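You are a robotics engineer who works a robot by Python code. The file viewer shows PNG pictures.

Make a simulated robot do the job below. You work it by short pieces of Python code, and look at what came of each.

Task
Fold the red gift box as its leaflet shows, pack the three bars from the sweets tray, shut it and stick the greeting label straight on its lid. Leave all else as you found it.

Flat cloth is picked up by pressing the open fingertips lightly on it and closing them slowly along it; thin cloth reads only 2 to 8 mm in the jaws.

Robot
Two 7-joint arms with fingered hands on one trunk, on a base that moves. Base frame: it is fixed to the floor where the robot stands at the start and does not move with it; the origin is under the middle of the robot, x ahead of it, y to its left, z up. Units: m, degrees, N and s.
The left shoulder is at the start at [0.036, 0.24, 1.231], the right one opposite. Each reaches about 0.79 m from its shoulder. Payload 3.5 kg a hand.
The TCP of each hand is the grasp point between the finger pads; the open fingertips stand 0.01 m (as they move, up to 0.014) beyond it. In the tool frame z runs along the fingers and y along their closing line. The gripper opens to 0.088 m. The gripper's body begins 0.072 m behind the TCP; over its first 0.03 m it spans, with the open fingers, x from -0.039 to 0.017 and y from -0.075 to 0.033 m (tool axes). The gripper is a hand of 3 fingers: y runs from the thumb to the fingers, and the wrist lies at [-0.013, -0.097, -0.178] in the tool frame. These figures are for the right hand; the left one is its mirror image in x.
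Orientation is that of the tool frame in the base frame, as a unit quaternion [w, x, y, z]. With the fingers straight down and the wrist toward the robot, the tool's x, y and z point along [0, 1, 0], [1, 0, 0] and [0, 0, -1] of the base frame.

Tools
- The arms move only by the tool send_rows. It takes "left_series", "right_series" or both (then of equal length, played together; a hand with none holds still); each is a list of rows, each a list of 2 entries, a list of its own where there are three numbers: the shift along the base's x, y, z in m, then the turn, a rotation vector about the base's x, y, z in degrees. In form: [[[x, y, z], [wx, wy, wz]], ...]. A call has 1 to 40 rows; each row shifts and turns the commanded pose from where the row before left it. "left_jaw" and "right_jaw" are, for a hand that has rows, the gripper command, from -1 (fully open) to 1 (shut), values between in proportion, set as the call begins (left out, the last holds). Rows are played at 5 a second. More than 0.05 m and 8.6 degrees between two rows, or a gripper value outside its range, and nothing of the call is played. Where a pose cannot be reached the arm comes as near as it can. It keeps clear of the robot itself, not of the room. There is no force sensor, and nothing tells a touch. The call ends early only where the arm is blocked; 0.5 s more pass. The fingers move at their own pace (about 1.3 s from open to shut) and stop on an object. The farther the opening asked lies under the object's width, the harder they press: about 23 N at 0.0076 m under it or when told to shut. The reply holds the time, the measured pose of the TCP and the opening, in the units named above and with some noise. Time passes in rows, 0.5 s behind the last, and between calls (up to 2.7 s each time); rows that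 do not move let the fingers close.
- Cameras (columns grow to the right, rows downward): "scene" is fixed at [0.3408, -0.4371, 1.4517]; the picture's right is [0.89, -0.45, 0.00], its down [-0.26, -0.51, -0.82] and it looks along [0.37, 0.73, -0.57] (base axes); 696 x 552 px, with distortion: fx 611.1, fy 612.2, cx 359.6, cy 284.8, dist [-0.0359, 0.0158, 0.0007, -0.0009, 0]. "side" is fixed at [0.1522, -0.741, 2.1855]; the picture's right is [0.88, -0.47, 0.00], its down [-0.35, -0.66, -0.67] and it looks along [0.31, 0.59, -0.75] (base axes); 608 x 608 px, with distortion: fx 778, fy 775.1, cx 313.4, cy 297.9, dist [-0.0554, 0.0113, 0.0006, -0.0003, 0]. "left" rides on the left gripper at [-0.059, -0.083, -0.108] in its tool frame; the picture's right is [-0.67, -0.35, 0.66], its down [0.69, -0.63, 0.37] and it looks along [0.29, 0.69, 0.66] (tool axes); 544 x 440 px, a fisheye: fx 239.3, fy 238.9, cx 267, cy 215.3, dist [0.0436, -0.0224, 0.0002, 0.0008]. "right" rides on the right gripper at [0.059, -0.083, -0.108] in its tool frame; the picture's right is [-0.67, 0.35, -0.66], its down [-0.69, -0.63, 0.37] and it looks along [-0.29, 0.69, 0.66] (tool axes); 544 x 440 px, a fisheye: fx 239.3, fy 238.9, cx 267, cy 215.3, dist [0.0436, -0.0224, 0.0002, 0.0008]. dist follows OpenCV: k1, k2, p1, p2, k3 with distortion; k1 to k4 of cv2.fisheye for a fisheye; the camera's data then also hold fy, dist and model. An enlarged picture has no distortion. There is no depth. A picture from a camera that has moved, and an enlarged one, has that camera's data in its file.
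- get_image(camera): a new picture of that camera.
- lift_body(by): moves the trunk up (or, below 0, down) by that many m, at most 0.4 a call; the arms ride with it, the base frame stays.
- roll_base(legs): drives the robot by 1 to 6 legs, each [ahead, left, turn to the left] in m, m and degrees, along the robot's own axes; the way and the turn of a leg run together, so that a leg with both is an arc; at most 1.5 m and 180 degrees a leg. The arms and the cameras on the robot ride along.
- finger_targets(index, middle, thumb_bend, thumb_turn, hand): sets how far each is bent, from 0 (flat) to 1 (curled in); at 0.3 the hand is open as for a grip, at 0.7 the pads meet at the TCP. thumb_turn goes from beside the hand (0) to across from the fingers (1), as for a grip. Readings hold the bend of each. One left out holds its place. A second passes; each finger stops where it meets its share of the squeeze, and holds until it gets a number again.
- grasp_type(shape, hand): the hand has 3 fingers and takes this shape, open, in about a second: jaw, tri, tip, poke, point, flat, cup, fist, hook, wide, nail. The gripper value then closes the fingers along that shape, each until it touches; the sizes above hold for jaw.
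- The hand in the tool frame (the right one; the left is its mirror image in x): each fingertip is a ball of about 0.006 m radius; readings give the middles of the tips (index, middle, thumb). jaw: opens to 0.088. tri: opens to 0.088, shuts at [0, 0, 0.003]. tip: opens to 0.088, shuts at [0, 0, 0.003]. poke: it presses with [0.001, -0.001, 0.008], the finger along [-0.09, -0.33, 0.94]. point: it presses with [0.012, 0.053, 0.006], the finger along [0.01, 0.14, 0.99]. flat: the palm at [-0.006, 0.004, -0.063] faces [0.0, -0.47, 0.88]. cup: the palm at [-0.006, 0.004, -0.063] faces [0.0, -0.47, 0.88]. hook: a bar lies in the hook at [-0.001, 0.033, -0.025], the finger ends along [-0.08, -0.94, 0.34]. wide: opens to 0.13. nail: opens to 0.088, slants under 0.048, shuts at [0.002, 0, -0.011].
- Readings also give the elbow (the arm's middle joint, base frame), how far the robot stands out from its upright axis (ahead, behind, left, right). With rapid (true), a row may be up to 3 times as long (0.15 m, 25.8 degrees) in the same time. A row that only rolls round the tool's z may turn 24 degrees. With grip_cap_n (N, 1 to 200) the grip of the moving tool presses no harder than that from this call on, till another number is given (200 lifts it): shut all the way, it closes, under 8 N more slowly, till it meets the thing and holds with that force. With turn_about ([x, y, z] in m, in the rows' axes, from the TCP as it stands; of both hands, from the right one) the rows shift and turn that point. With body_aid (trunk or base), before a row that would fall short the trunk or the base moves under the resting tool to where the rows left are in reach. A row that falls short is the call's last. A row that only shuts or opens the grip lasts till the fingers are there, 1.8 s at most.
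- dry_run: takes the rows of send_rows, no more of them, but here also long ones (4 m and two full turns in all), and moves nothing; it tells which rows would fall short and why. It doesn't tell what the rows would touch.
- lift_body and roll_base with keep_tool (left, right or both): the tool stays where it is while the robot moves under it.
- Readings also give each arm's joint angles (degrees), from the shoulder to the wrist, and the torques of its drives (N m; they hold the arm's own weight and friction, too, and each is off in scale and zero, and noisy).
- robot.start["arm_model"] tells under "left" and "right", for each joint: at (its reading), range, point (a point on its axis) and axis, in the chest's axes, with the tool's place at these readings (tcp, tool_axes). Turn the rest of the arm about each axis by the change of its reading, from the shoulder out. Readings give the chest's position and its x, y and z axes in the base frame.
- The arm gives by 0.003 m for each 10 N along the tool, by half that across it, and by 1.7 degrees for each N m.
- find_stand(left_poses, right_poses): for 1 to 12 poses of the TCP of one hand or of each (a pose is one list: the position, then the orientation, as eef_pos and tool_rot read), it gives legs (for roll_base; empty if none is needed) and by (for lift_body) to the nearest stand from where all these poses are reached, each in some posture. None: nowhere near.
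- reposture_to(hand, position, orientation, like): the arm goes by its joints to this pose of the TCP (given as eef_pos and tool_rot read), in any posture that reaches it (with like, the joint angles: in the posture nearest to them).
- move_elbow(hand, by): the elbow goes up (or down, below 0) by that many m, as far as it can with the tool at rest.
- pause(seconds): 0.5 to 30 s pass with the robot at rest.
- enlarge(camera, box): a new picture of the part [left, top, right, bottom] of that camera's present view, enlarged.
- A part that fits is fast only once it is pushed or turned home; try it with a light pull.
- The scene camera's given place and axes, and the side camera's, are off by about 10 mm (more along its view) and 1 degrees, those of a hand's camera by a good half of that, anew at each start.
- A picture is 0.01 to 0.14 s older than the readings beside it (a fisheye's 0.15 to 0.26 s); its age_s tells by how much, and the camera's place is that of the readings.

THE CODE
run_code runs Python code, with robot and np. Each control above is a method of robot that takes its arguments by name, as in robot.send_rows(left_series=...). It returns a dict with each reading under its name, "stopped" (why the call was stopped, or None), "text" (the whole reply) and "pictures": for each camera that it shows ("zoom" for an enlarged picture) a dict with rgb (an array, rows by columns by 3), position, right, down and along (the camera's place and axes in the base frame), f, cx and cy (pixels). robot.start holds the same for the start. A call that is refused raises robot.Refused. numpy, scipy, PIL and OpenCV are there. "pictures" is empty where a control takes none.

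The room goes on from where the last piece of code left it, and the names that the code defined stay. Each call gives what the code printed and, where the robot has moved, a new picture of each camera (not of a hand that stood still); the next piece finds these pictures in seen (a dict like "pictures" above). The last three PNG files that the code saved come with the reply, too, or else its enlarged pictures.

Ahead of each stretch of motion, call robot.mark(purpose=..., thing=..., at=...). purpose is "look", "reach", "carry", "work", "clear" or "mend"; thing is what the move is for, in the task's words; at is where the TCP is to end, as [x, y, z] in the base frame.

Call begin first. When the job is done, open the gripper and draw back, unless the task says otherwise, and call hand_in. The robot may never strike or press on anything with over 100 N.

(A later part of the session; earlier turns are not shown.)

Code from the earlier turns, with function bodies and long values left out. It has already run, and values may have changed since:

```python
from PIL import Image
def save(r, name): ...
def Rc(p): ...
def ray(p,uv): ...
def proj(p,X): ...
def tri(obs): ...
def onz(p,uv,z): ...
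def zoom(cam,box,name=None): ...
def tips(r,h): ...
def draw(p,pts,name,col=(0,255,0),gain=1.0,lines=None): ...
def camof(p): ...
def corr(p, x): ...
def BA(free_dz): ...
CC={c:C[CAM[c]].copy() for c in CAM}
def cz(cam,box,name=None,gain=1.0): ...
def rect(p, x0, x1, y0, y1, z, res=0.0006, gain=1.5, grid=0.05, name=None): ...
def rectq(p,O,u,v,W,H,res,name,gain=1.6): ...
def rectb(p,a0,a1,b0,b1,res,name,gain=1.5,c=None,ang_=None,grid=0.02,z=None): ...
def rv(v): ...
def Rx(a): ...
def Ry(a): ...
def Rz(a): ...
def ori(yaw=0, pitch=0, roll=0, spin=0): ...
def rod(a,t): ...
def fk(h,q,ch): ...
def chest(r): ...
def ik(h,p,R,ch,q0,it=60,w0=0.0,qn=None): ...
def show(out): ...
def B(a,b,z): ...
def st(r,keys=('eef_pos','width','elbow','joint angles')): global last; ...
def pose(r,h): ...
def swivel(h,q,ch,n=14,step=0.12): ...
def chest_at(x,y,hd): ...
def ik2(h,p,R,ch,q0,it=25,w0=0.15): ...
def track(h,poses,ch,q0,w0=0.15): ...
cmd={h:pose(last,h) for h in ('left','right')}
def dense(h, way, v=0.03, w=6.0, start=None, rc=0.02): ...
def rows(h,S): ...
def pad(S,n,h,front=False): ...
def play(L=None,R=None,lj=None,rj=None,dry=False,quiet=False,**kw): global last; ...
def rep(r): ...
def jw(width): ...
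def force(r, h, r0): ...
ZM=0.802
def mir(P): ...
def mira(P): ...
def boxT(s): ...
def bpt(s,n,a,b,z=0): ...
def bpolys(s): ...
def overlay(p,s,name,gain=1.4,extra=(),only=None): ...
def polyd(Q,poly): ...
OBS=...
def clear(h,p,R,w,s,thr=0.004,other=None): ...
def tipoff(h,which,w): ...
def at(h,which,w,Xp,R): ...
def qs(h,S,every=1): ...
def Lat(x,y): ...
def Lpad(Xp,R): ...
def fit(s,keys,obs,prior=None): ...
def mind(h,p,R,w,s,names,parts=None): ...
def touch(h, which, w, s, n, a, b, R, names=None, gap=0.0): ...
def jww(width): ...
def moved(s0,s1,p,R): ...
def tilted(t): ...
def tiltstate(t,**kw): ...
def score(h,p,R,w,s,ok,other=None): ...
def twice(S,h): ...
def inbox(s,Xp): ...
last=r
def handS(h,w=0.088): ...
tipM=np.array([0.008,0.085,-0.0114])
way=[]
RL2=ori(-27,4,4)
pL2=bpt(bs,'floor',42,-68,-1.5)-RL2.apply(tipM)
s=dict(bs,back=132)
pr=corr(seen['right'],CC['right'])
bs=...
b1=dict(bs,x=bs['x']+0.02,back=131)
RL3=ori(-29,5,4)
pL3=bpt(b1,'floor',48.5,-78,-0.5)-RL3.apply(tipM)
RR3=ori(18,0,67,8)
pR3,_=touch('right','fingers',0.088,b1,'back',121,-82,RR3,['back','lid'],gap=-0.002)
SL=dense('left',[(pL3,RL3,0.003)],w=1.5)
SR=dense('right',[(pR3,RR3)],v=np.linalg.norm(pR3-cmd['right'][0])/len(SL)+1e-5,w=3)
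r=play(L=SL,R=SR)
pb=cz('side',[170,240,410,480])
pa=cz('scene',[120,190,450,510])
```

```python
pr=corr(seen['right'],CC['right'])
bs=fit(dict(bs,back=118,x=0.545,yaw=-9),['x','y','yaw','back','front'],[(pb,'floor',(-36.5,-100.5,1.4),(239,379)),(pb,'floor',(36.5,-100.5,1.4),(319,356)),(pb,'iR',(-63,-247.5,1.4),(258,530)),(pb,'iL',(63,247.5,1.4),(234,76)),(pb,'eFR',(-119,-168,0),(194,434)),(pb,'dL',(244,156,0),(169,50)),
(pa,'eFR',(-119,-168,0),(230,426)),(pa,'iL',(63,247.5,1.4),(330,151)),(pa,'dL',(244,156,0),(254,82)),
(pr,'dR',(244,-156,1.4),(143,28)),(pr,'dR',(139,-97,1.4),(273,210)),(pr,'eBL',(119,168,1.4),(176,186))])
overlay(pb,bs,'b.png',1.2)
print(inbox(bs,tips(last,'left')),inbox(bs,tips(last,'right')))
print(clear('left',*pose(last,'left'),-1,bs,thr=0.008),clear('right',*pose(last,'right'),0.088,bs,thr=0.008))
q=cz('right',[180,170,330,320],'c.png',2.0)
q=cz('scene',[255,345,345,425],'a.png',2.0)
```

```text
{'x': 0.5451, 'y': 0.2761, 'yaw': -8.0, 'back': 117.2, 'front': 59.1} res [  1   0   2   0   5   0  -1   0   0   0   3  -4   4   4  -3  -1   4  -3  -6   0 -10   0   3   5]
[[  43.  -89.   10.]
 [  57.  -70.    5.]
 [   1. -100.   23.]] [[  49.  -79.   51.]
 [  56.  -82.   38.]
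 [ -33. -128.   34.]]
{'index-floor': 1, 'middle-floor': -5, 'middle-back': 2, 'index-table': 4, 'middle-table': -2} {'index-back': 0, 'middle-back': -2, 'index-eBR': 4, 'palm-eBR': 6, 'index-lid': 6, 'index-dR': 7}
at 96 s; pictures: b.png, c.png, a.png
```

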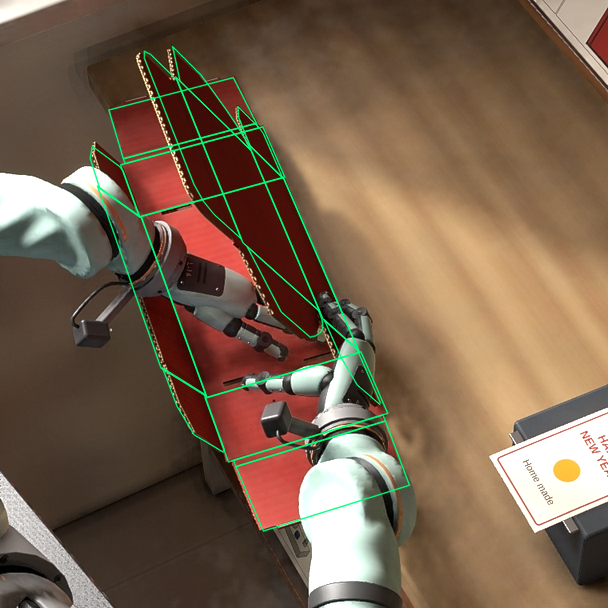

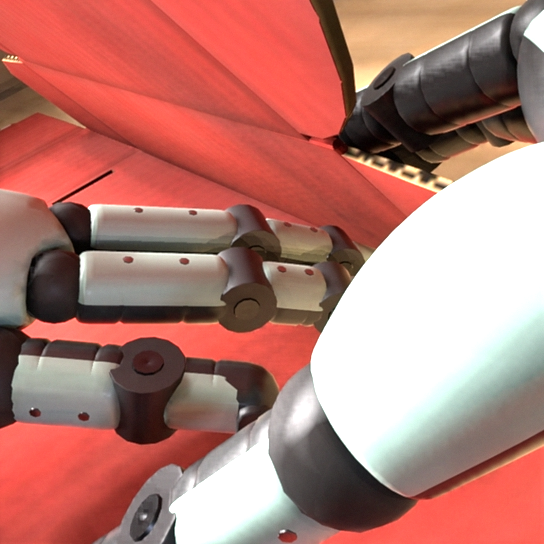

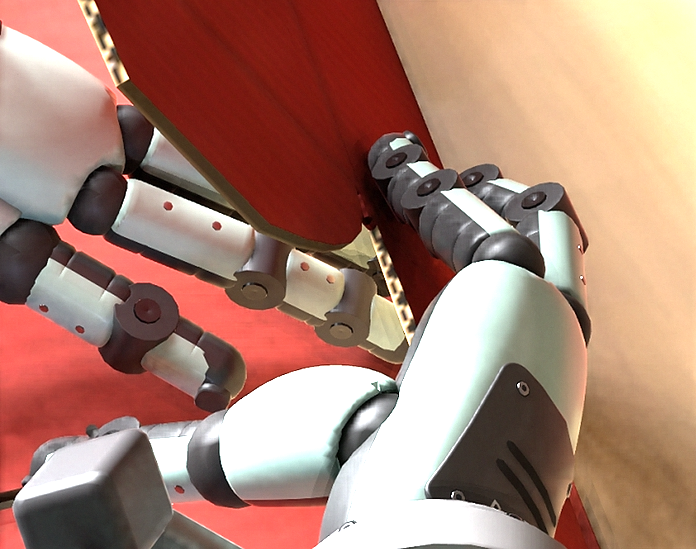

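```python
b1=dict(bs,x=bs['x']+0.004,back=131,front=50)
RL3=ori(-27,15,4); pL3=bpt(b1,'floor',53,-83,-0.5)-RL3.apply(tipM)
RR3=ori(16,0,66,10); pR3,_=touch('right','fingers',0.088,b1,'back',121,-82,RR3,['back','lid'],gap=-0.003)
print(pR3-cmd['right'][0],pL3-cmd['left'][0],clear('right',pR3,RR3,0.088,b1,thr=0.006,other=(pL3,RL3,-1)),clear('left',pL3+[0,0,0.003],RL3,-1,b1,thr=0.006))
Cc,rr,nn=handS('left',-1); C2_,r2,n2=handS('right',0.088); D=np.linalg.norm((RL3.apply(Cc)+pL3)[:,None]-(RR3.apply(C2_)+pR3)[None],axis=-1)-rr[:,None]-r2[None]
print({(a,b):round(D[nn==a][:,n2==b].min()*1000) for a in ('thumb','index','cam') for b in ('thumb','palm','cam')})
qs('left',[(pL3,RL3)])
SL=dense('left',[(pL3,RL3,0.004)],w=1.6); SR=[cmd['right']]*2+dense('right',[(pR3,RR3)],v=np.linalg.norm(pR3-cmd['right'][0])/(len(SL)-1)+1e-5,w=3)
play(L=SL,R=SR,dry=True);
```

```text
[-0.0055 -0.0005 -0.0018] [ 0.0023 -0.0114 -0.0142] {'index-back': 2, 'middle-back': -2, 'index-lid': 6, 'HANDS middle-middle': 4} {'index-floor': 0, 'middle-floor': -5, 'palm-front': -6, 'wrist-front': -10, 'middle-back': 0, 'index-oR': 5, 'thumb-oR': 5, 'index-table': 2, 'middle-table': -2}
{('thumb', 'thumb'): 18, ('thumb', 'palm'): 70, ('thumb', 'cam'): 131, ('index', 'thumb'): 45, ('index', 'palm'): 68, ('index', 'cam'): 145, ('cam', 'thumb'): 86, ('cam', 'palm'): 160, ('cam', 'cam'): 142}
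0 [0.517 0.217 0.768] [ 18  40 -40 111  34 -47  27] err 0.000 0 elb [0.15 0.44 0.93] wr [0.39 0.28 0.92]
8 rows; every row is in reach
left fingertips at the last pose, as now bent (base frame): [[0.575, 0.172, 0.809], [0.591, 0.188, 0.804], [0.53, 0.168, 0.816]]
right fingertips at the last pose, as now bent (base frame): [[0.574, 0.192, 0.851], [0.58, 0.189, 0.839], [0.485, 0.155, 0.832]]
at 96 s; pictures: scene, side
```

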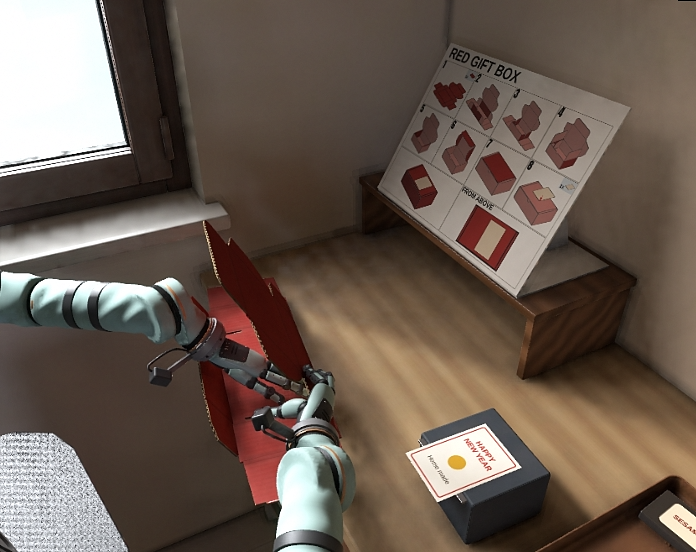

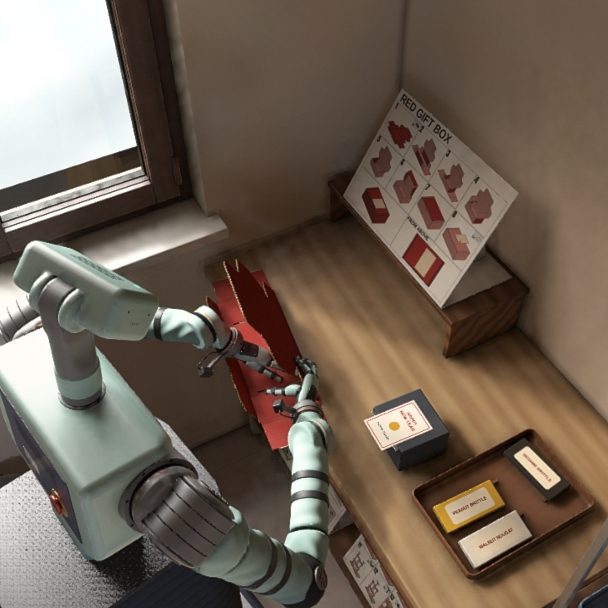

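```python
b1=dict(bs,x=bs['x']+0.004,back=129,front=59)
for yw,pt,ro in [(-27,7,4),(-27,9,4),(-27,11,4),(-18,9,4),(-18,11,4),(-12,10,4),(-36,9,4)]:
    RL3=ori(yw,pt,ro); pL3=bpt(b1,'floor',53,-82,-0.5)-RL3.apply(tipM)
    Cc,rr,nn=handS('left',-1); D=np.linalg.norm((RL3.apply(Cc)+pL3)[:,None]-(RR3.apply(C2_)+pR3)[None],axis=-1)-rr[:,None]-r2[None]
    print(yw,pt,{k:v for k,v in clear('left',pL3+[0,0,0.004],RL3,-1,b1,thr=0.012).items() if 'front' in k or 'back' in k or 'lid' in k or 'tuck' in k or 'eF' in k},round(D[nn=='thumb'].min()*1000))
q=cz('scene',[165,295,265,385],'a.png',2.0); overlay(q,bs,'a.png',2.0,only=['front'])
```

```text
-27 7 {'palm-front': 7, 'wrist-front': 8, 'index-back': 7, 'middle-back': -4, 'index-lid': 12, 'middle-lid': 2} 18
-27 9 {'palm-front': 1, 'wrist-front': 3, 'index-back': 8, 'middle-back': -2, 'middle-lid': 3} 18
-27 11 {'palm-front': -4, 'wrist-front': -3, 'index-back': 9, 'middle-back': -1, 'middle-lid': 5} 18
-18 9 {'palm-front': -1, 'wrist-front': 3, 'index-back': 7, 'middle-back': -2, 'middle-lid': 4} 8
-18 11 {'palm-front': -7, 'wrist-front': -2, 'index-back': 7, 'middle-back': -1, 'middle-lid': 6} 7
-12 10 {'palm-front': -5, 'wrist-front': 1, 'index-back': 6, 'middle-back': -1, 'middle-lid': 5} 2
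-36 9 {'palm-front': 7, 'wrist-front': 3, 'index-back': 9, 'middle-back': -3, 'middle-lid': 3, 'wrist-tuck': 11} 27
at 96 s; pictures: a.png
```

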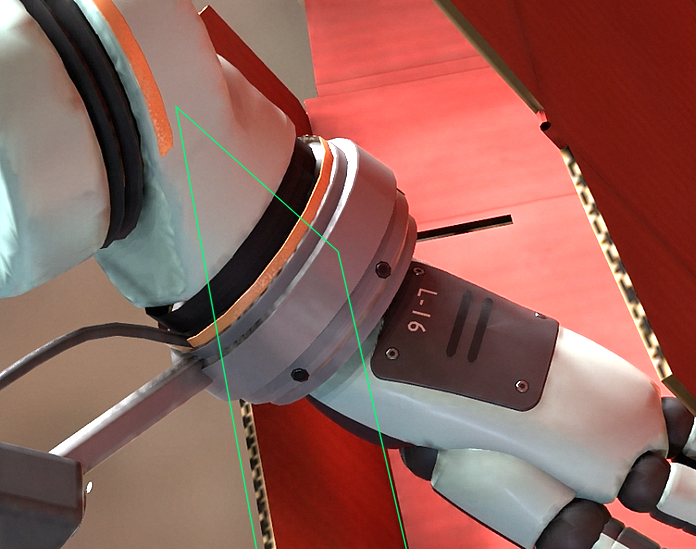

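```python
RL3=ori(-28,9,4); pL3=bpt(b1,'floor',53,-83,-0.5)-RL3.apply(tipM)
RR3=ori(16,0,66,10); pR3,_=touch('right','fingers',0.088,b1,'back',121,-82,RR3,['back','lid'],gap=-0.004)
SL=dense('left',[(pL3,RL3,0.004)],w=1.4); SR=[cmd['right']]*1+dense('right',[(pR3,RR3)],v=np.linalg.norm(pR3-cmd['right'][0])/(len(SL))+1e-5,w=3)
robot.mark(purpose='work',thing='back wall of the red gift box',at=list(SR[-1][0]))
r=play(L=SL,R=SR); print(inbox(b1,tips(r,'right')),r['right_joint torques'],inbox(b1,tips(r,'left')))
pb=cz('side',[170,240,410,480]); overlay(pb,b1,'b.png',1.2)
pa=cz('scene',[120,190,450,510]); overlay(pa,b1,'a.png',1.2)
```

```text
left p [0.5109 0.2209 0.7773] err mm [-3.6  1.3  0.9] deg [-0.1 -0.4  0.6] w 0.0 elb [0.1627, 0.4442, 0.9389] q [ 20  41 -39 113  41 -58  30]
right p [0.538  0.1687 0.8413] err mm [ 5.1 -1.4 -0.8] deg [ 0.1 -0.4 -0.3] w 0.0874 elb [0.3356, -0.2671, 0.897] q [ 24  20 -42  95  58 -21  45]
[[  45.  -82.   51.]
 [  50.  -85.   38.]
 [ -40. -130.   30.]] [7.85, -1.63, -0.68, 5.92, 0.48, -0.11, -0.14] [[  38.  -97.    8.]
 [  53.  -82.    6.]
 [  -5. -109.   19.]]
at 98 s; pictures: scene, right, left, side, b.png, a.png
```

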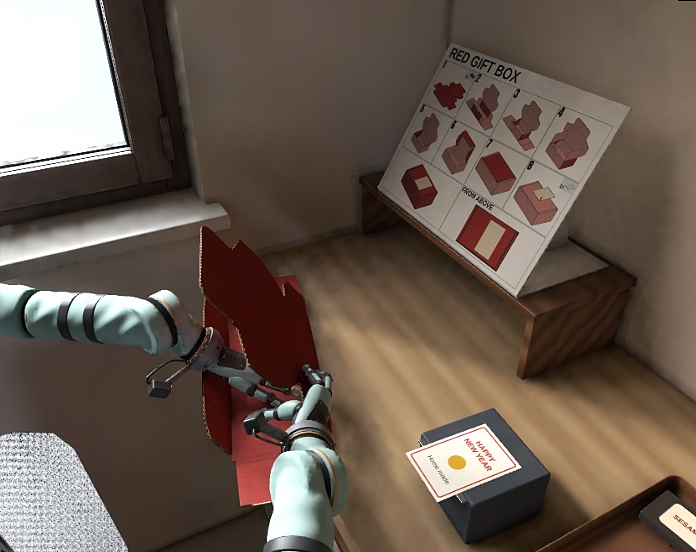

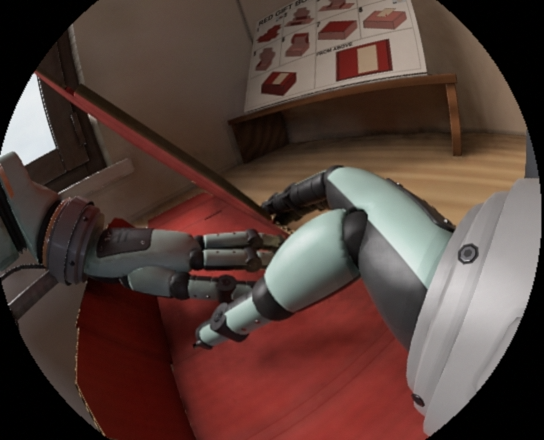

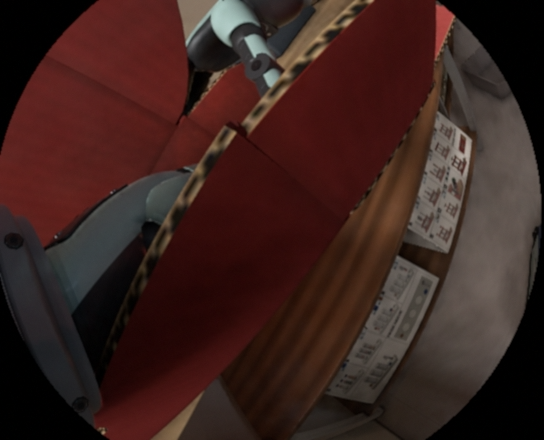

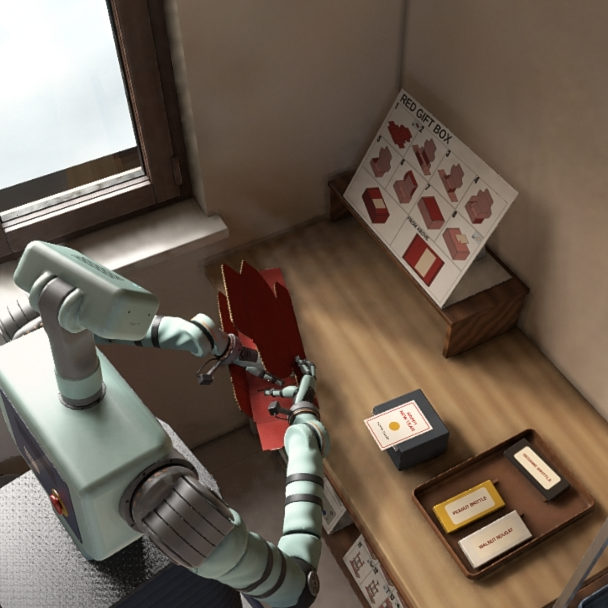

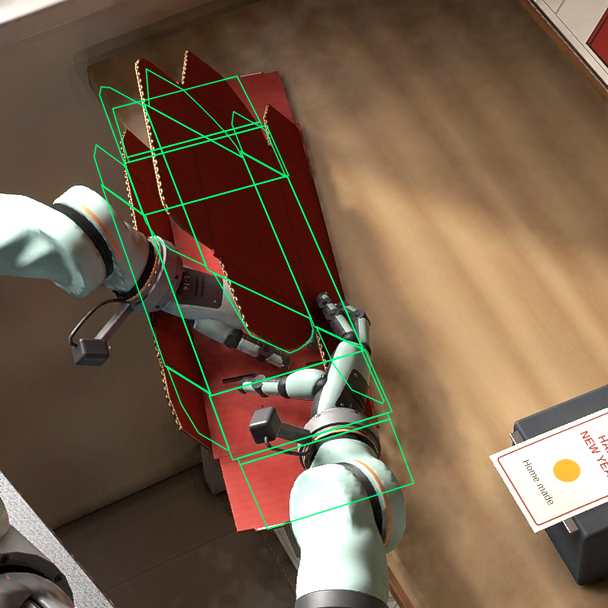

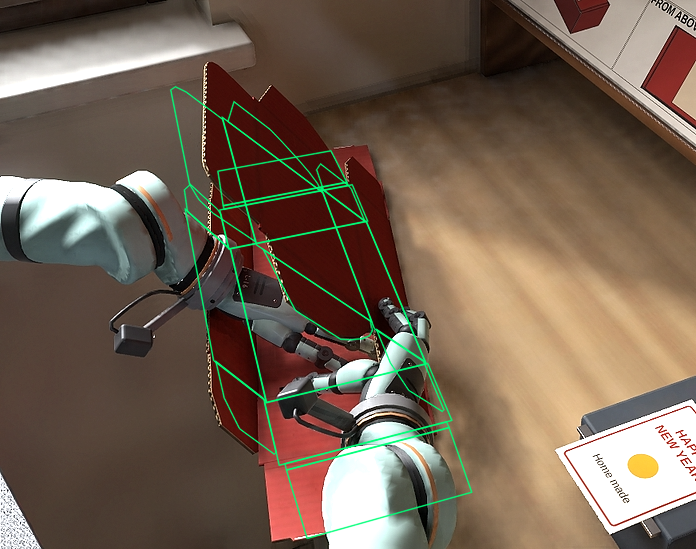

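```python
obs=[(pb,'floor',(-36.5,-100.5,1.35),(240,378)),(pb,'iR',(-63,-247.5,1.35),(236,529)),(pb,'iL',(63,247.5,1.35),(278,72)),(pb,'dL',(244,156,0),(187,51)),(pb,'eBL',(119,168,0),(269,106)),(pb,'eFR',(-119,-168,0),(179,428)),
(pa,'dL',(244,156,0),(268,86)),(pa,'eBL',(119,168,0),(353,157)),(pa,'iL',(63,247.5,1.35),(368,146)),(pa,'eFR',(-119,-168,0),(219,424)),(pa,'iR',(-63,-247.5,1.35),(272,539))]
s0=dict(bs); s0.update(x=0.56,y=0.275,yaw=-17,back=128)
bs=fit(s0,['x','y','yaw','front','back'],obs); print(bs)
overlay(pb,bs,'o1.png'); overlay(pa,bs,'o2.png')
```

```text
{'x': 0.5566, 'y': 0.2722, 'yaw': -15.4, 'front': 57.7, 'back': 124.6} res [-1 -1  1  0  0  2  0  0  0  2 -1 -1  5  1 -1  4 -1  3  0 -1  1 -2]
{'x': 0.5565782835002906, 'y': 0.2722404133750282, 'yaw': -15.387492195067033, 'front': 57.67898826730659, 'eFR': 0, 'eFL': 0, 'back': 124.5802915249028, 'lid': 0, 'tilt': 0, 'roll': 0, 'z': 0.802}
at 98 s; pictures: o1.png, o2.png
```

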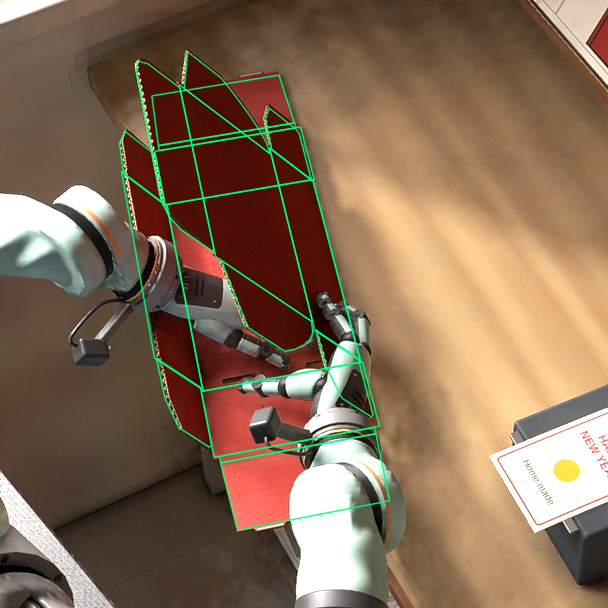

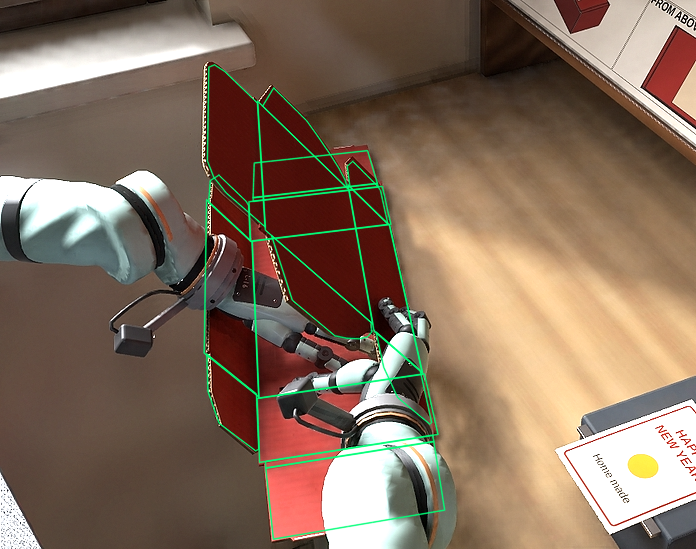

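```python
ps=robot.get_image(camera='side')['pictures']['side']; Image.fromarray(np.clip(ps['rgb']*1.3,0,255).astype(np.uint8)).resize((1216,1216),Image.LANCZOS).save('a.png')
pr=robot.get_image(camera='right')['pictures']['right']; Image.fromarray(np.clip(pr['rgb']*1.5,0,255).astype(np.uint8)).resize((1088,880),Image.LANCZOS).save('b.png')
pl=robot.get_image(camera='left')['pictures']['left']; Image.fromarray(np.clip(pl['rgb']*1.5,0,255).astype(np.uint8)).resize((1088,880),Image.LANCZOS).save('c.png')
rep(last)
for h in ['left','right']: print(h,[inbox(bs,t) for t in tips(last,h)], last[h+'_joint angles'])
```

```text
left p [0.5109 0.2209 0.7773] err mm [-3.6  1.3  0.9] deg [-0.1 -0.4  0.6] w 0.0 elb [0.1627, 0.4442, 0.9389] q [ 20  41 -39 113  41 -58  30]
right p [0.538  0.1687 0.8413] err mm [ 5.1 -1.4 -0.8] deg [ 0.1 -0.4 -0.3] w 0.0874 elb [0.3356, -0.2671, 0.897] q [ 24  20 -42  95  58 -21  45]
left [array([ 41., -90.,   8.]), array([ 55., -73.,   6.]), array([   1., -107.,   19.])] [20.5, 40.6, -39.3, 113.3, 41.0, -58.2, 29.5]
right [array([ 47., -74.,  51.]), array([ 52., -76.,  38.]), array([ -31., -132.,   30.])] [24.1, 20.1, -41.6, 94.7, 58.3, -21.2, 45.2]
at 98 s; pictures: a.png, b.png, c.png
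```

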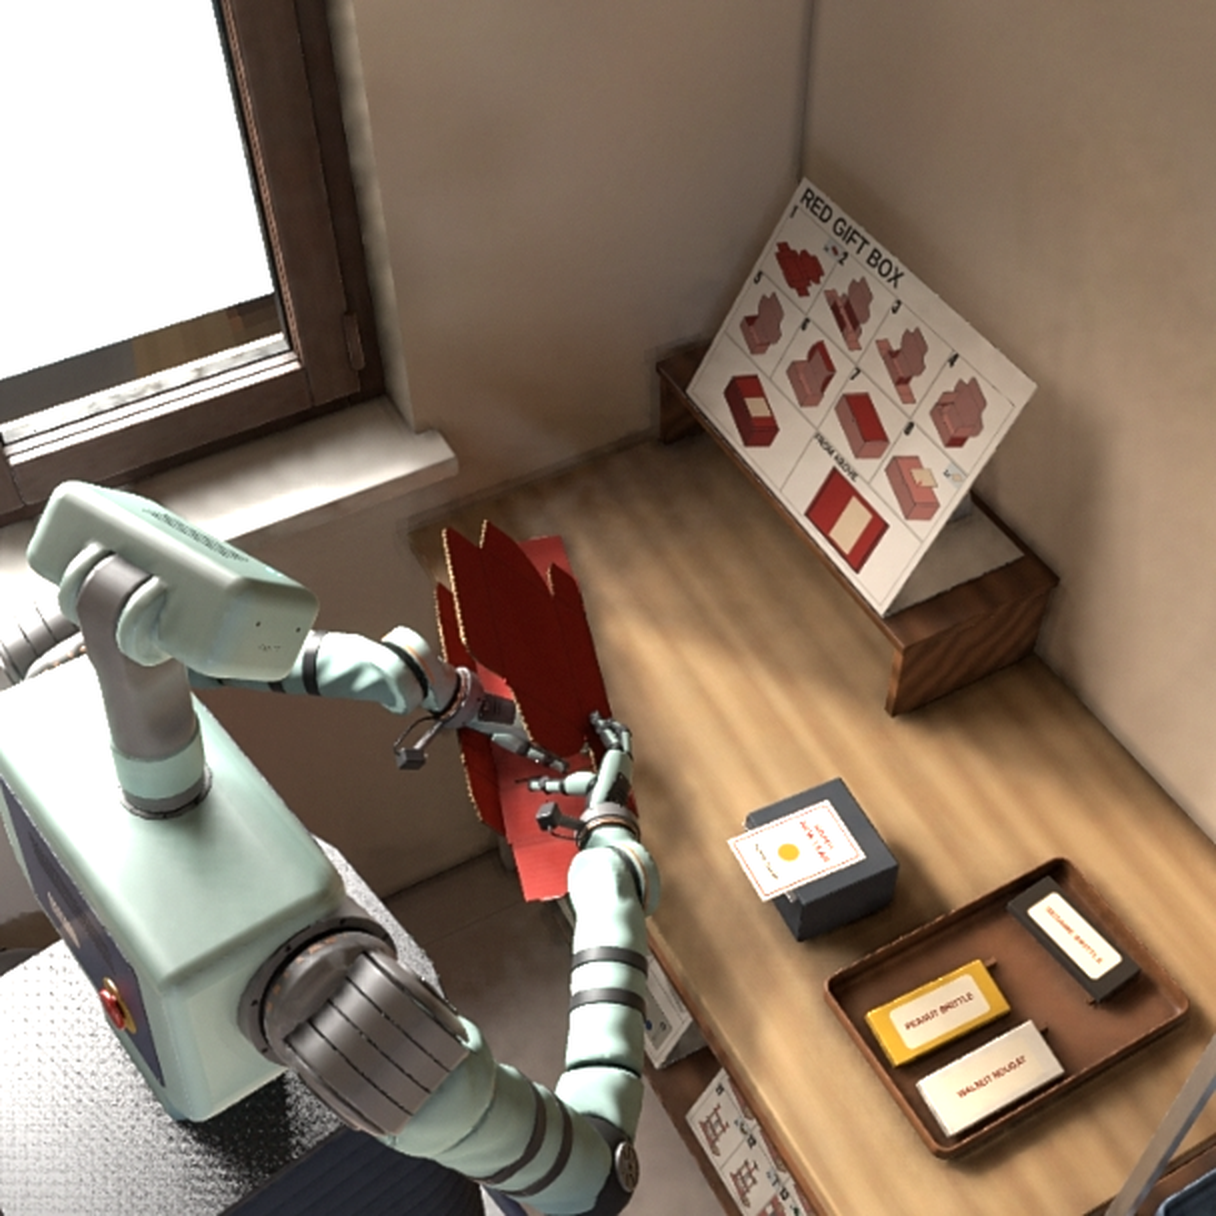

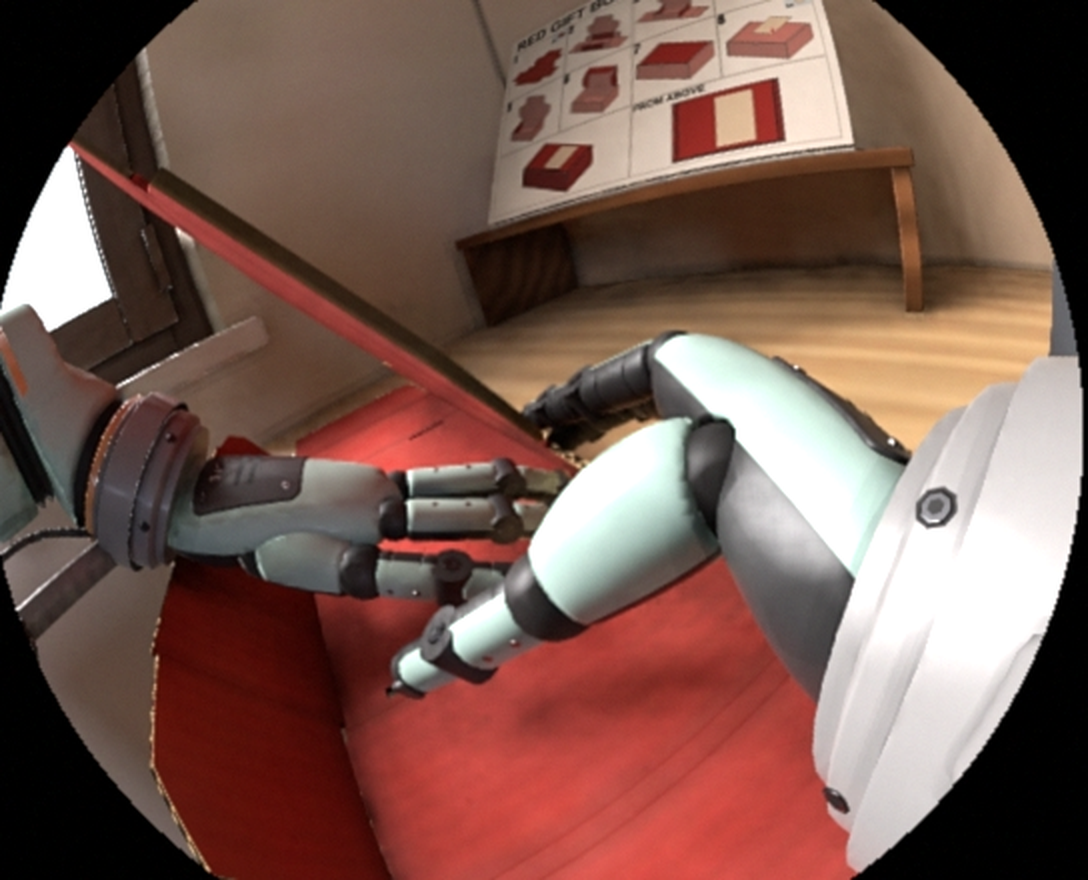

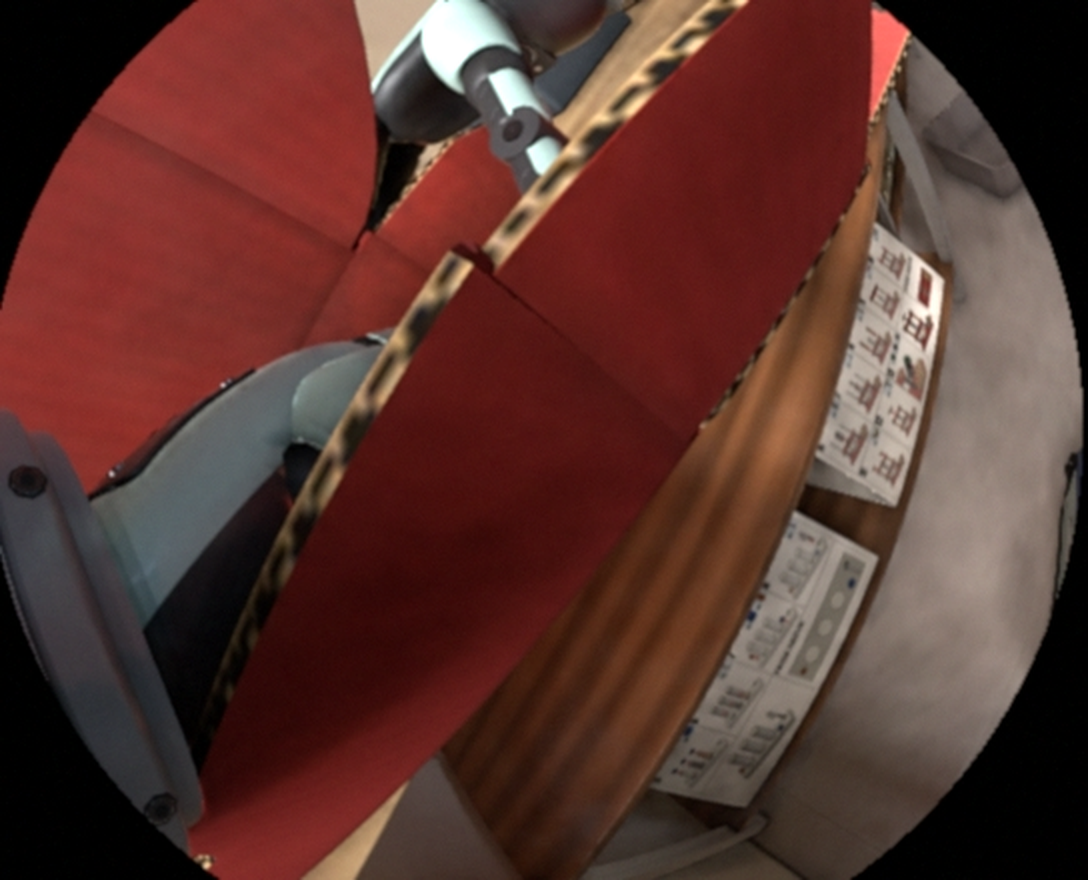

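```python
print(last['text'])
print({k:v for k,v in last.items() if k not in('pictures','text')}.keys())
print(OBS)
Cc,rr,nn=handS('right',0.088)
for n in np.unique(nn): 
    m=nn==n; print(n,m.sum(),np.round(Cc[m].min(0),3),np.round(Cc[m].max(0),3),np.round(rr[m].min(),4),np.round(rr[m].max(),4))
print(robot.start['arm_model']['right'])
```

```text
time_s: 97.2
left_eef_pos: [0.5109, 0.2209, 0.7773]
left_tool_rot: [0.051, 0.853, 0.515, 0.073]
left_width: 0.0
left_shape: flat
left_bend: [0.0, 0.0, 0.7, 0.0]
left_fingertips: [[-0.0103, 0.0807, -0.0209], [0.0089, 0.0894, -0.016], [-0.0342, 0.0467, -0.039]]
left_joint angles: [20.5, 40.6, -39.3, 113.3, 41.0, -58.2, 29.5]
left_joint torques: [7.44, 1.51, 3.14, 4.58, 0.08, 0.91, -0.04]
left_elbow: [0.1627, 0.4442, 0.9389]
right_eef_pos: [0.538, 0.1687, 0.8413]
right_tool_rot: [-0.402, 0.445, 0.711, 0.368]
right_width: 0.0874
right_shape: jaw
right_bend: [0.3, 0.3, 0.3, 0.97]
right_fingertips: [[0.0051, 0.0492, 0.0017], [-0.0091, 0.0503, 0.0028], [-0.0003, -0.0501, 0.001]]
right_joint angles: [24.1, 20.1, -41.6, 94.7, 58.3, -21.2, 45.2]
right_joint torques: [7.85, -1.63, -0.68, 5.92, 0.48, -0.11, -0.14]
right_elbow: [0.3356, -0.2671, 0.897]
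left joints allow a turn about the tool's z of: [320.0, -80.0]
right joints allow a turn about the tool's z of: [60.0, -10.0]
trunk travel left (down, up): [-0.246, 0.208]
robot x, y, heading: [0.1084, 0.0114, 12.1]
stands out: [0.52, 0.265, 0.49, 0.388]
chest position: [0.1163, 0.0082, 1.1699]
chest axes: [[0.9712, 0.2077, -0.1171], [-0.2092, 0.9779, -0.0004], [0.1145, 0.0249, 0.9931]]
dict_keys(['stopped', 'time_s', 'left_eef_pos', 'left_tool_rot', 'left_width', 'left_shape', 'left_bend', 'left_fingertips', 'left_joint angles', 'left_joint torques', 'left_elbow', 'right_eef_pos', 'right_tool_rot', 'right_width', 'right_shape', 'right_bend', 'right_fingertips', 'right_joint angles', 'right_joint torques', 'right_elbow', "left joints allow a turn about the tool's z of", "right joints allow a turn about the tool's z of", 'trunk travel left (down, up)', 'robot x, y, heading', 'stands out', 'chest position', 'chest axes'])
{'table': ([0.521, -0.5, 0.77], [1.1, 0.6, 0.8007]), 'disp': ([0.644, -0.124, 0.8], [0.762, -0.004, 0.875]), 'label': ([0.614, -0.107, 0.874], [0.733, -0.023, 0.878]), 'shelf': ([0.883, 0.066, 0.8], [1.1, 0.6, 0.93]), 'sill': ([-1, 0.565, 0.895], [0.589, 0.8, 0.93]), 'wall': ([0.555, 0.615, 0], [2, 0.8, 2]), 'wall2': ([-1, 0.61, 0], [2, 0.8, 0.9]), 'window': ([-1, 0.68, 0], [2, 0.8, 2])}
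cam 5 [ 0.03  -0.086 -0.125] [ 0.059 -0.075 -0.111] 0.012 0.02
index 15 [ 0.005  0.026 -0.067] [0.005 0.05  0.003] 0.006 0.009
middle 15 [-0.011  0.03  -0.07 ] [-0.009  0.053  0.003] 0.006 0.009
palm 10 [-0.013 -0.05  -0.115] [-0.004  0.018 -0.076] 0.016 0.028
thumb 15 [-0.    -0.05  -0.075] [ 0.005 -0.026  0.003] 0.006 0.014
wrist 5 [-0.013 -0.097 -0.178] [-0.013 -0.066 -0.136] 0.041 0.055
{'at': [27.61, -10.88, 0.92, 122.01, 36.68, -136.44, 50.62], 'range': [[-66.0, 170.0], [-23.0, 147.0], [-147.0, 147.0], [2.0, 144.0], [-164.0, 164.0], [-164.0, 164.0], [-172.0, 172.0]], 'point': [[0.0374, -0.1743, 0.0009], [0.0466, -0.241, 0.003], [0.0837, -0.2212, -0.0769], [0.196, -0.1714, -0.2507], [0.2687, -0.1655, -0.1884], [0.3728, -0.1681, -0.0243], [0.4086, -0.1681, -0.066]], 'axis': [[-0.0005, -0.9556, 0.2945], [-0.8852, -0.1365, -0.4447], [0.4107, 0.2194, -0.885], [0.2042, -0.9681, -0.1452], [0.5358, -0.0136, 0.8442], [0.8336, -0.5497, 0.0545], [0.6501, 0.0005, -0.7599]], 'slides': [False, False, False, False, False, False, False], 'tcp': [0.4805, -0.1553, -0.1957], 'tool_axes': [[0.0003, 1.0, 0.0009], [0.9981, -0.0004, 0.0619], [0.0619, 0.0009, -0.9981]]}
at 98 s; pictures: none, as the robot has not moved
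```

```python
print(cmd['right'][0],pose(last,'right')[0]); print(cmd['left'][0])
print(clear('right',*pose(last,'right'),0.088,bs,0.008))
def bori(s,yaw,pitch=0,roll=0,spin=0): return ori(s['yaw']+yaw,pitch,roll,spin)
way=[]
for th,yw,sp,u in [(115,30,8,52),(100,28,5,52),(85,26,0,52),(72,24,-5,52),(62,22,-10,52),(54,22,-10,52)]:
    s=dict(bs,back=th); R_=bori(bs,yw,0,66,sp)
    p,R_=touch('right','index',0.088,s,'back',69+u,-76,R_,['back','eBR','lid','dR'])
    way.append((p,R_))
    print(th,np.round(p,3),[inbox(bs,p+R_.apply(tipoff('right',k,0.088))) for k in('index','middle','thumb')],clear('right',p,R_,0.088,s,0.008,other=(*pose(last,'left'),-1)))
S=dense('right',way,v=0.012,w=4); qs('right',S,2)
```

```text
[0.5329 0.1701 0.8421] [0.538  0.1687 0.8413]
[0.5145 0.2196 0.7764]
{'index-back': 3, 'middle-back': 0}
115 [0.543 0.165 0.843] [array([ 55., -76.,  51.]), array([ 59., -80.,  38.]), array([ -27., -132.,   34.])] {'index-back': 1, 'middle-back': 0, 'index-eBR': 6, 'palm-eBR': 8, 'HANDS thumb-thumb': 14}
100 [0.554 0.164 0.847] [array([ 67., -76.,  52.]), array([ 71., -80.,  40.]), array([ -18., -128.,   40.])] {'index-back': 0, 'middle-back': 1, 'index-eBR': 3, 'palm-eBR': 6, 'index-lid': 4, 'index-dR': 5, 'HANDS thumb-thumb': 11}
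85 [0.567 0.163 0.85 ] [array([ 82., -76.,  51.]), array([ 85., -81.,  38.]), array([  -7., -122.,   47.])] {'index-back': 0, 'middle-back': 5, 'index-eBR': 0, 'palm-eBR': 4, 'index-lid': 2, 'index-dR': 2, 'HANDS thumb-thumb': 14}
72 [0.581 0.163 0.848] [array([ 98., -76.,  45.]), array([ 99., -82.,  33.]), array([   5., -115.,   49.])] {'index-back': 0, 'index-eBR': 0, 'palm-eBR': 3, 'index-lid': 3, 'index-dR': 1, 'HANDS thumb-thumb': 20}
62 [0.591 0.163 0.845] [array([109., -76.,  38.]), array([109., -82.,  25.]), array([  14., -109.,   49.])] {'index-back': 0, 'index-eBR': 0, 'middle-eBR': 7, 'palm-eBR': 0, 'index-lid': 4, 'index-dR': 0, 'HANDS thumb-index': 19}
54 [0.618 0.156 0.823] [array([136., -76.,  16.]), array([136., -82.,   3.]), array([  41., -109.,   27.])] {'palm-eBR': -1, 'thumb-eBR': 4, 'middle-table': -1, 'HANDS thumb-index': 14}
1 [0.553 0.164 0.847] [ 23  17 -37  95  50 -28  58] err 0.000 0 elb [ 0.33 -0.26  0.89] wr [ 0.5  -0.02  0.9 ]
3 [0.57  0.163 0.85 ] [ 23  15 -34  96  43 -35  71] err 0.000 0 elb [ 0.33 -0.24  0.89] wr [ 0.5  -0.02  0.91]
5 [0.585 0.163 0.847] [ 24  13 -33  95  38 -40  83] err 0.000 0 elb [ 0.33 -0.23  0.89] wr [ 0.51 -0.01  0.92]
7 [0.6   0.161 0.837] [ 26  13 -33  91  36 -40  88] err 0.000 0 elb [ 0.34 -0.23  0.89] wr [ 0.52 -0.01  0.91]
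9 [0.618 0.156 0.823] [ 29  16 -36  86  39 -34  87] err 0.000 0 elb [ 0.36 -0.24  0.9 ] wr [ 0.54 -0.01  0.9 ]
at 98 s; pictures: none, as the robot has not moved
```

```python
way=[]
for th,yw,sp,u,b in [(115,30,8,52,-76),(100,28,5,51,-78),(85,25,0,48,-86),(72,22,-5,45,-96),(62,18,-8,42,-108),(54,15,-8,40,-125)]:
    s=dict(bs,back=th); R_=bori(bs,yw,0,66,sp)
    p,R_=touch('right','index',0.088,s,'back',69+u,b,R_,['back','eBR','lid','dR'])
    way.append((p,R_))
    print(th,np.round(p,3),[inbox(bs,p+R_.apply(tipoff('right',k,0.088))) for k in('index','middle','thumb')],clear('right',p,R_,0.088,s,0.008,other=(*pose(last,'left'),-1)))
S=dense('right',way,v=0.012,w=4); qs('right',S,3)
s58=dict(bs,back=58)
for yw,c in [(-45,(5,-5)),(-55,(8,0)),(-67,(10,5))]:
    R_=bori(bs,yw); p=bpt(bs,'floor',*c); p[2]=0.81
    print(yw,np.round(p,3),[inbox(bs,p+R_.apply(tipoff('left',k,0.088))) for k in('index','middle','thumb')],clear('left',p,R_,0.088,s58,0.012))
    qs('left',dense('left',[(p+[0,0,0.04],R_),(p,R_)],v=0.02),20)
```

```text
115 [0.543 0.165 0.843] [array([ 55., -76.,  51.]), array([ 59., -80.,  38.]), array([ -27., -132.,   34.])] {'index-back': 1, 'middle-back': 0, 'index-eBR': 6, 'palm-eBR': 8, 'HANDS thumb-thumb': 14}
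100 [0.554 0.162 0.846] [array([ 67., -78.,  52.]), array([ 71., -82.,  39.]), array([ -18., -130.,   39.])] {'index-back': 0, 'middle-back': 1, 'index-eBR': 2, 'palm-eBR': 6, 'index-lid': 5, 'index-dR': 6, 'HANDS thumb-thumb': 12}
85 [0.565 0.154 0.846] [array([ 82., -86.,  47.]), array([ 85., -91.,  34.]), array([  -8., -130.,   43.])] {'index-back': 0, 'middle-back': 5, 'index-eBR': 0, 'palm-eBR': 5, 'index-lid': 8, 'index-dR': 7, 'HANDS thumb-thumb': 16}
72 [0.575 0.145 0.841] [array([ 98., -96.,  38.]), array([  98., -102.,   25.]), array([   4., -132.,   42.])] {'index-back': 5, 'index-eBR': 0, 'palm-eBR': 5, 'HANDS thumb-thumb': 21}
62 [0.582 0.135 0.832] [array([ 108., -108.,   27.]), array([ 108., -114.,   14.]), array([  12., -135.,   35.])] {'index-eBR': 0, 'palm-eBR': 7, 'HANDS thumb-thumb': 22}
54 [0.582 0.12  0.823] [array([ 113., -125.,   17.]), array([ 113., -131.,    5.]), array([  15., -147.,   26.])] {'index-eBR': 0, 'middle-table': 0, 'HANDS thumb-thumb': 29}
2 [0.559 0.159 0.846] [ 22  16 -36  96  46 -31  64] err 0.000 0 elb [ 0.32 -0.25  0.89] wr [ 0.5  -0.03  0.9 ]
5 [0.576 0.144 0.84 ] [ 20  14 -32  98  36 -38  81] err 0.000 0 elb [ 0.31 -0.25  0.88] wr [ 0.5  -0.03  0.91]
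8 [0.582 0.12  0.823] [ 15  13 -30  99  26 -39  90] err 0.000 0 elb [ 0.29 -0.25  0.88] wr [ 0.48 -0.04  0.9 ]
-45 [0.56  0.266 0.81 ] [array([ 37., -44.,   5.]), array([ 47., -34.,   5.]), array([-30.,  30.,   5.])] {'index-floor': -2, 'middle-floor': -2, 'thumb-floor': -2, 'index-table': 0, 'middle-table': 0, 'thumb-table': 0}
7 [0.56  0.266 0.81 ] [ 46  50 -49  90 102 -63 -22] err 0.000 0 elb [0.26 0.47 1.03] wr [0.52 0.36 0.99]
-55 [0.564 0.27  0.81 ] [array([ 33., -44.,   5.]), array([ 44., -36.,   5.]), array([-21.,  41.,   5.])] {'index-floor': -2, 'middle-floor': -2, 'thumb-floor': -2, 'index-table': 0, 'middle-table': 0, 'thumb-table': 0}
9 [0.564 0.27  0.81 ] [ 48  47 -47  83 110 -71 -34] err 0.000 0 elb [0.28 0.46 1.02] wr [0.54 0.37 0.99]
-67 [0.568 0.274 0.81 ] [array([ 25., -43.,   5.]), array([ 38., -38.,   5.]), array([-10.,  51.,   5.])] {'index-floor': -2, 'middle-floor': -2, 'thumb-floor': -2, 'index-table': 0, 'middle-table': 0, 'thumb-table': 0}
11 [0.568 0.274 0.81 ] [ 50  43 -45  75 118 -83 -45] err 0.000 0 elb [0.29 0.45 1.02] wr [0.57 0.37 0.99]
at 98 s; pictures: none, as the robot has not moved
```

```python
def B3(s,a,b,z): return bpt(s,'floor',a,b,z)
wayR=[at('right','index',0.088,B3(bs,*x),bori(bs,yw,0,66,sp)) for x,yw,sp in [((55,-76,51),30,8),((67,-78,52),28,5),((81,-86,48),24,0),((94,-98,42),19,-5),((102,-114,37),13,-8),((105,-142,35),8,-8)]]
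SR=dense('right',wayR,v=0.012,w=4)
RL=bori(bs,-50); pL=B3(bs,6,-2,0)
SL=dense('left',[(cmd['left'][0]+[0.002,0.004,0.025],None),(np.array([0.553,0.262,0.852]),RL)],v=0.02,w=7)
for p,R_ in SL: print(np.round(p,3),clear('left',p,R_,-1,s58,0.006,other=(*SR[-1],0.088)))
print(clear('left',*SL[-1],0.088,s58,0.012))
n=len(SR)+len(SL)-2
SLp=[cmd['left']]*(n-len(SL))+SL
robot.mark(purpose='work',thing='back wall of the red gift box',at=[round(float(x),3) for x in SR[-1][0]])
r=play(L=SLp,R=SR)
last=robot.grasp_type(shape='jaw',hand='left'); rep(last)
pa=cz('scene',[120,20,600,552],'a.png',1.4); pb=cz('side',[170,220,400,480],'b.png',1.4)
```

```text
[0.516 0.223 0.795] {'HANDS thumb-thumb': 31}
[0.521 0.228 0.808] {'HANDS thumb-thumb': 35}
[0.527 0.235 0.816] {'HANDS thumb-thumb': 41}
[0.534 0.242 0.825] {'HANDS thumb-thumb': 50}
[0.54  0.248 0.834] {}
[0.547 0.255 0.843] {}
[0.553 0.262 0.852] {}
{}
left p [0.5518 0.2626 0.8509] err mm [-1.2  0.6 -1.1] deg [-0.2 -0.  -0. ] w 0.0 elb [0.2655, 0.4849, 1.0464] q [ 48  53 -47  95 107 -70 -20]
right p [0.5699 0.113  0.8404] err mm [-0.   0.9  0.1] deg [-0.1  0.3  0.2] w 0.085 elb [0.2359, -0.2177, 0.8639] q [  7   4 -25 107  18 -46  90]
left p [0.552  0.2627 0.8509] err mm [-1.   0.7 -1.1] deg [-0.2 -0.   0.1] w 0.0836 elb [0.2655, 0.4849, 1.0464] q [ 48  53 -47  95 107 -70 -20]
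right p [0.5698 0.113  0.8404] err mm [-0.1  0.9  0.1] deg [-0.1  0.3  0.2] w 0.085 elb [0.2359, -0.2177, 0.8639] q [  7   4 -25 107  18 -46  90]
at 102 s; pictures: scene, right, left, side, a.png, b.png
```

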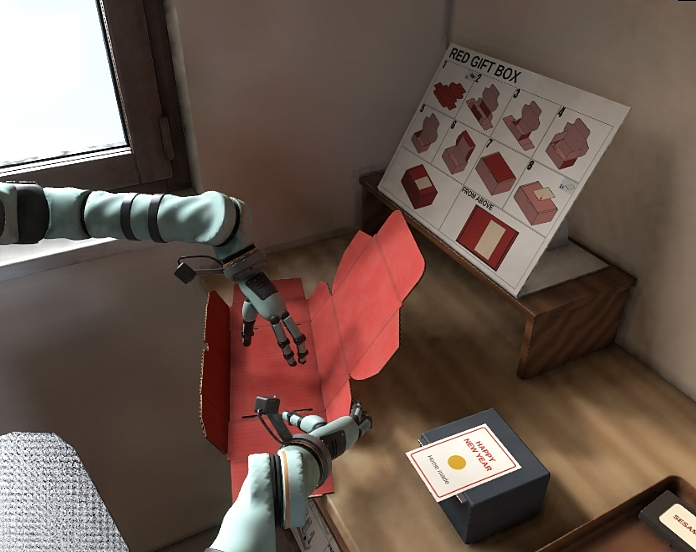

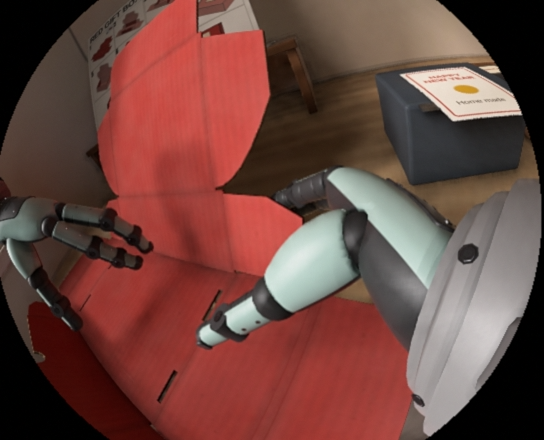

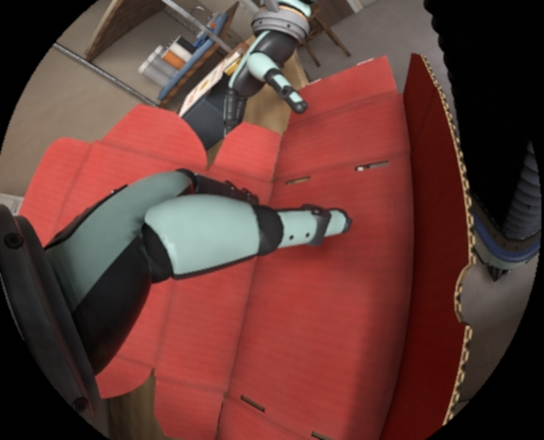

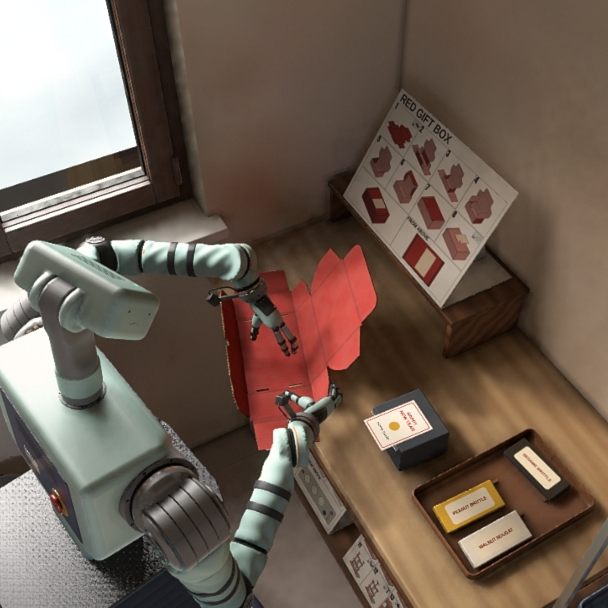

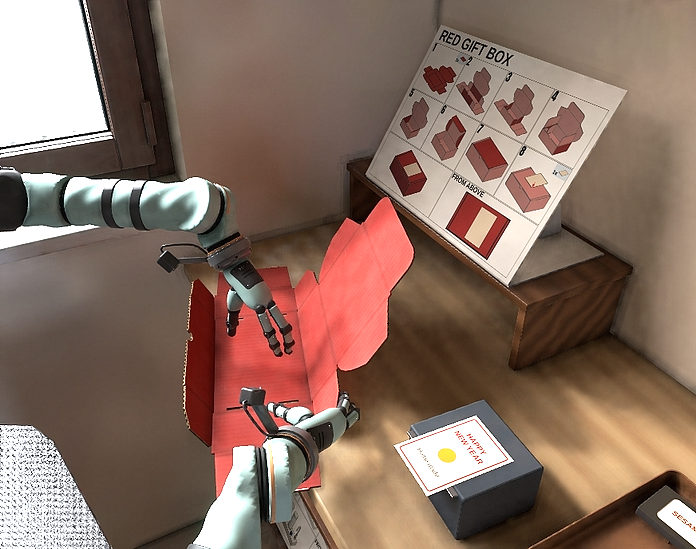

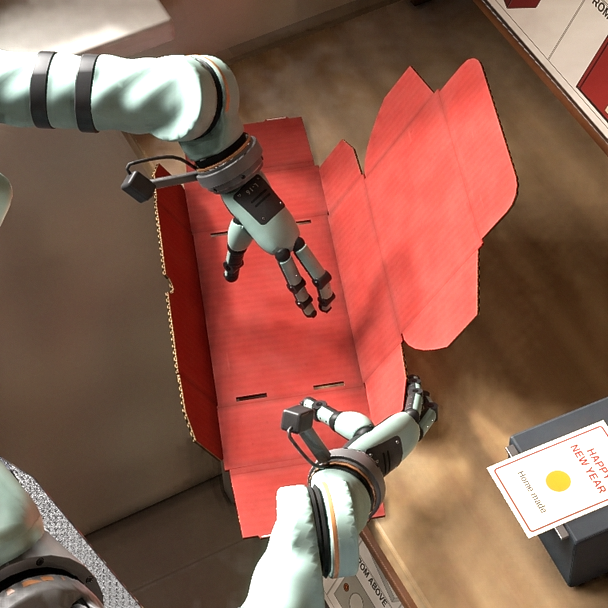

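```python
obs=[(pb,'floor',(-36.5,-100.5,1.35),(252,397)),(pb,'floor',(36.5,-100.5,1.35),(328,385)),(pb,'iR',(-63,-247.5,1.35),(242,538)),(pb,'iL',(63,247.5,1.35),(302,117)),(pb,'dL',(244,156,0),(411,66)),(pb,'eBL',(119,168,0),(342,140)),(pb,'eFR',(-119,-168,0),(194,441)),(pb,'dR',(244,-156,0),(476,316)),
(pa,'dL',(244,156,0),(346,218)),(pa,'iL',(63,247.5,1.35),(287,267)),(pa,'eFR',(-119,-168,0),(190,431)),(pa,'dR',(244,-156,0),(386,342))]
bs=fit(dict(bs,back=58),['x','y','yaw','front','back'],obs)
overlay(pb,bs,'o1.png')
print([inbox(bs,t) for t in tips(last,'right')])
```

```text
{'x': 0.5551, 'y': 0.2689, 'yaw': -17.7, 'front': 61.1, 'back': 58.2} res [-1  0  0  1  0  0  0  1 -2  0  1  1  0  0  1  0  1  0  0  0 -1 -2  1 -3]
[array([ 110., -134.,   36.]), array([ 110., -139.,   22.]), array([  12., -150.,   44.])]
at 102 s; pictures: o1.png
```

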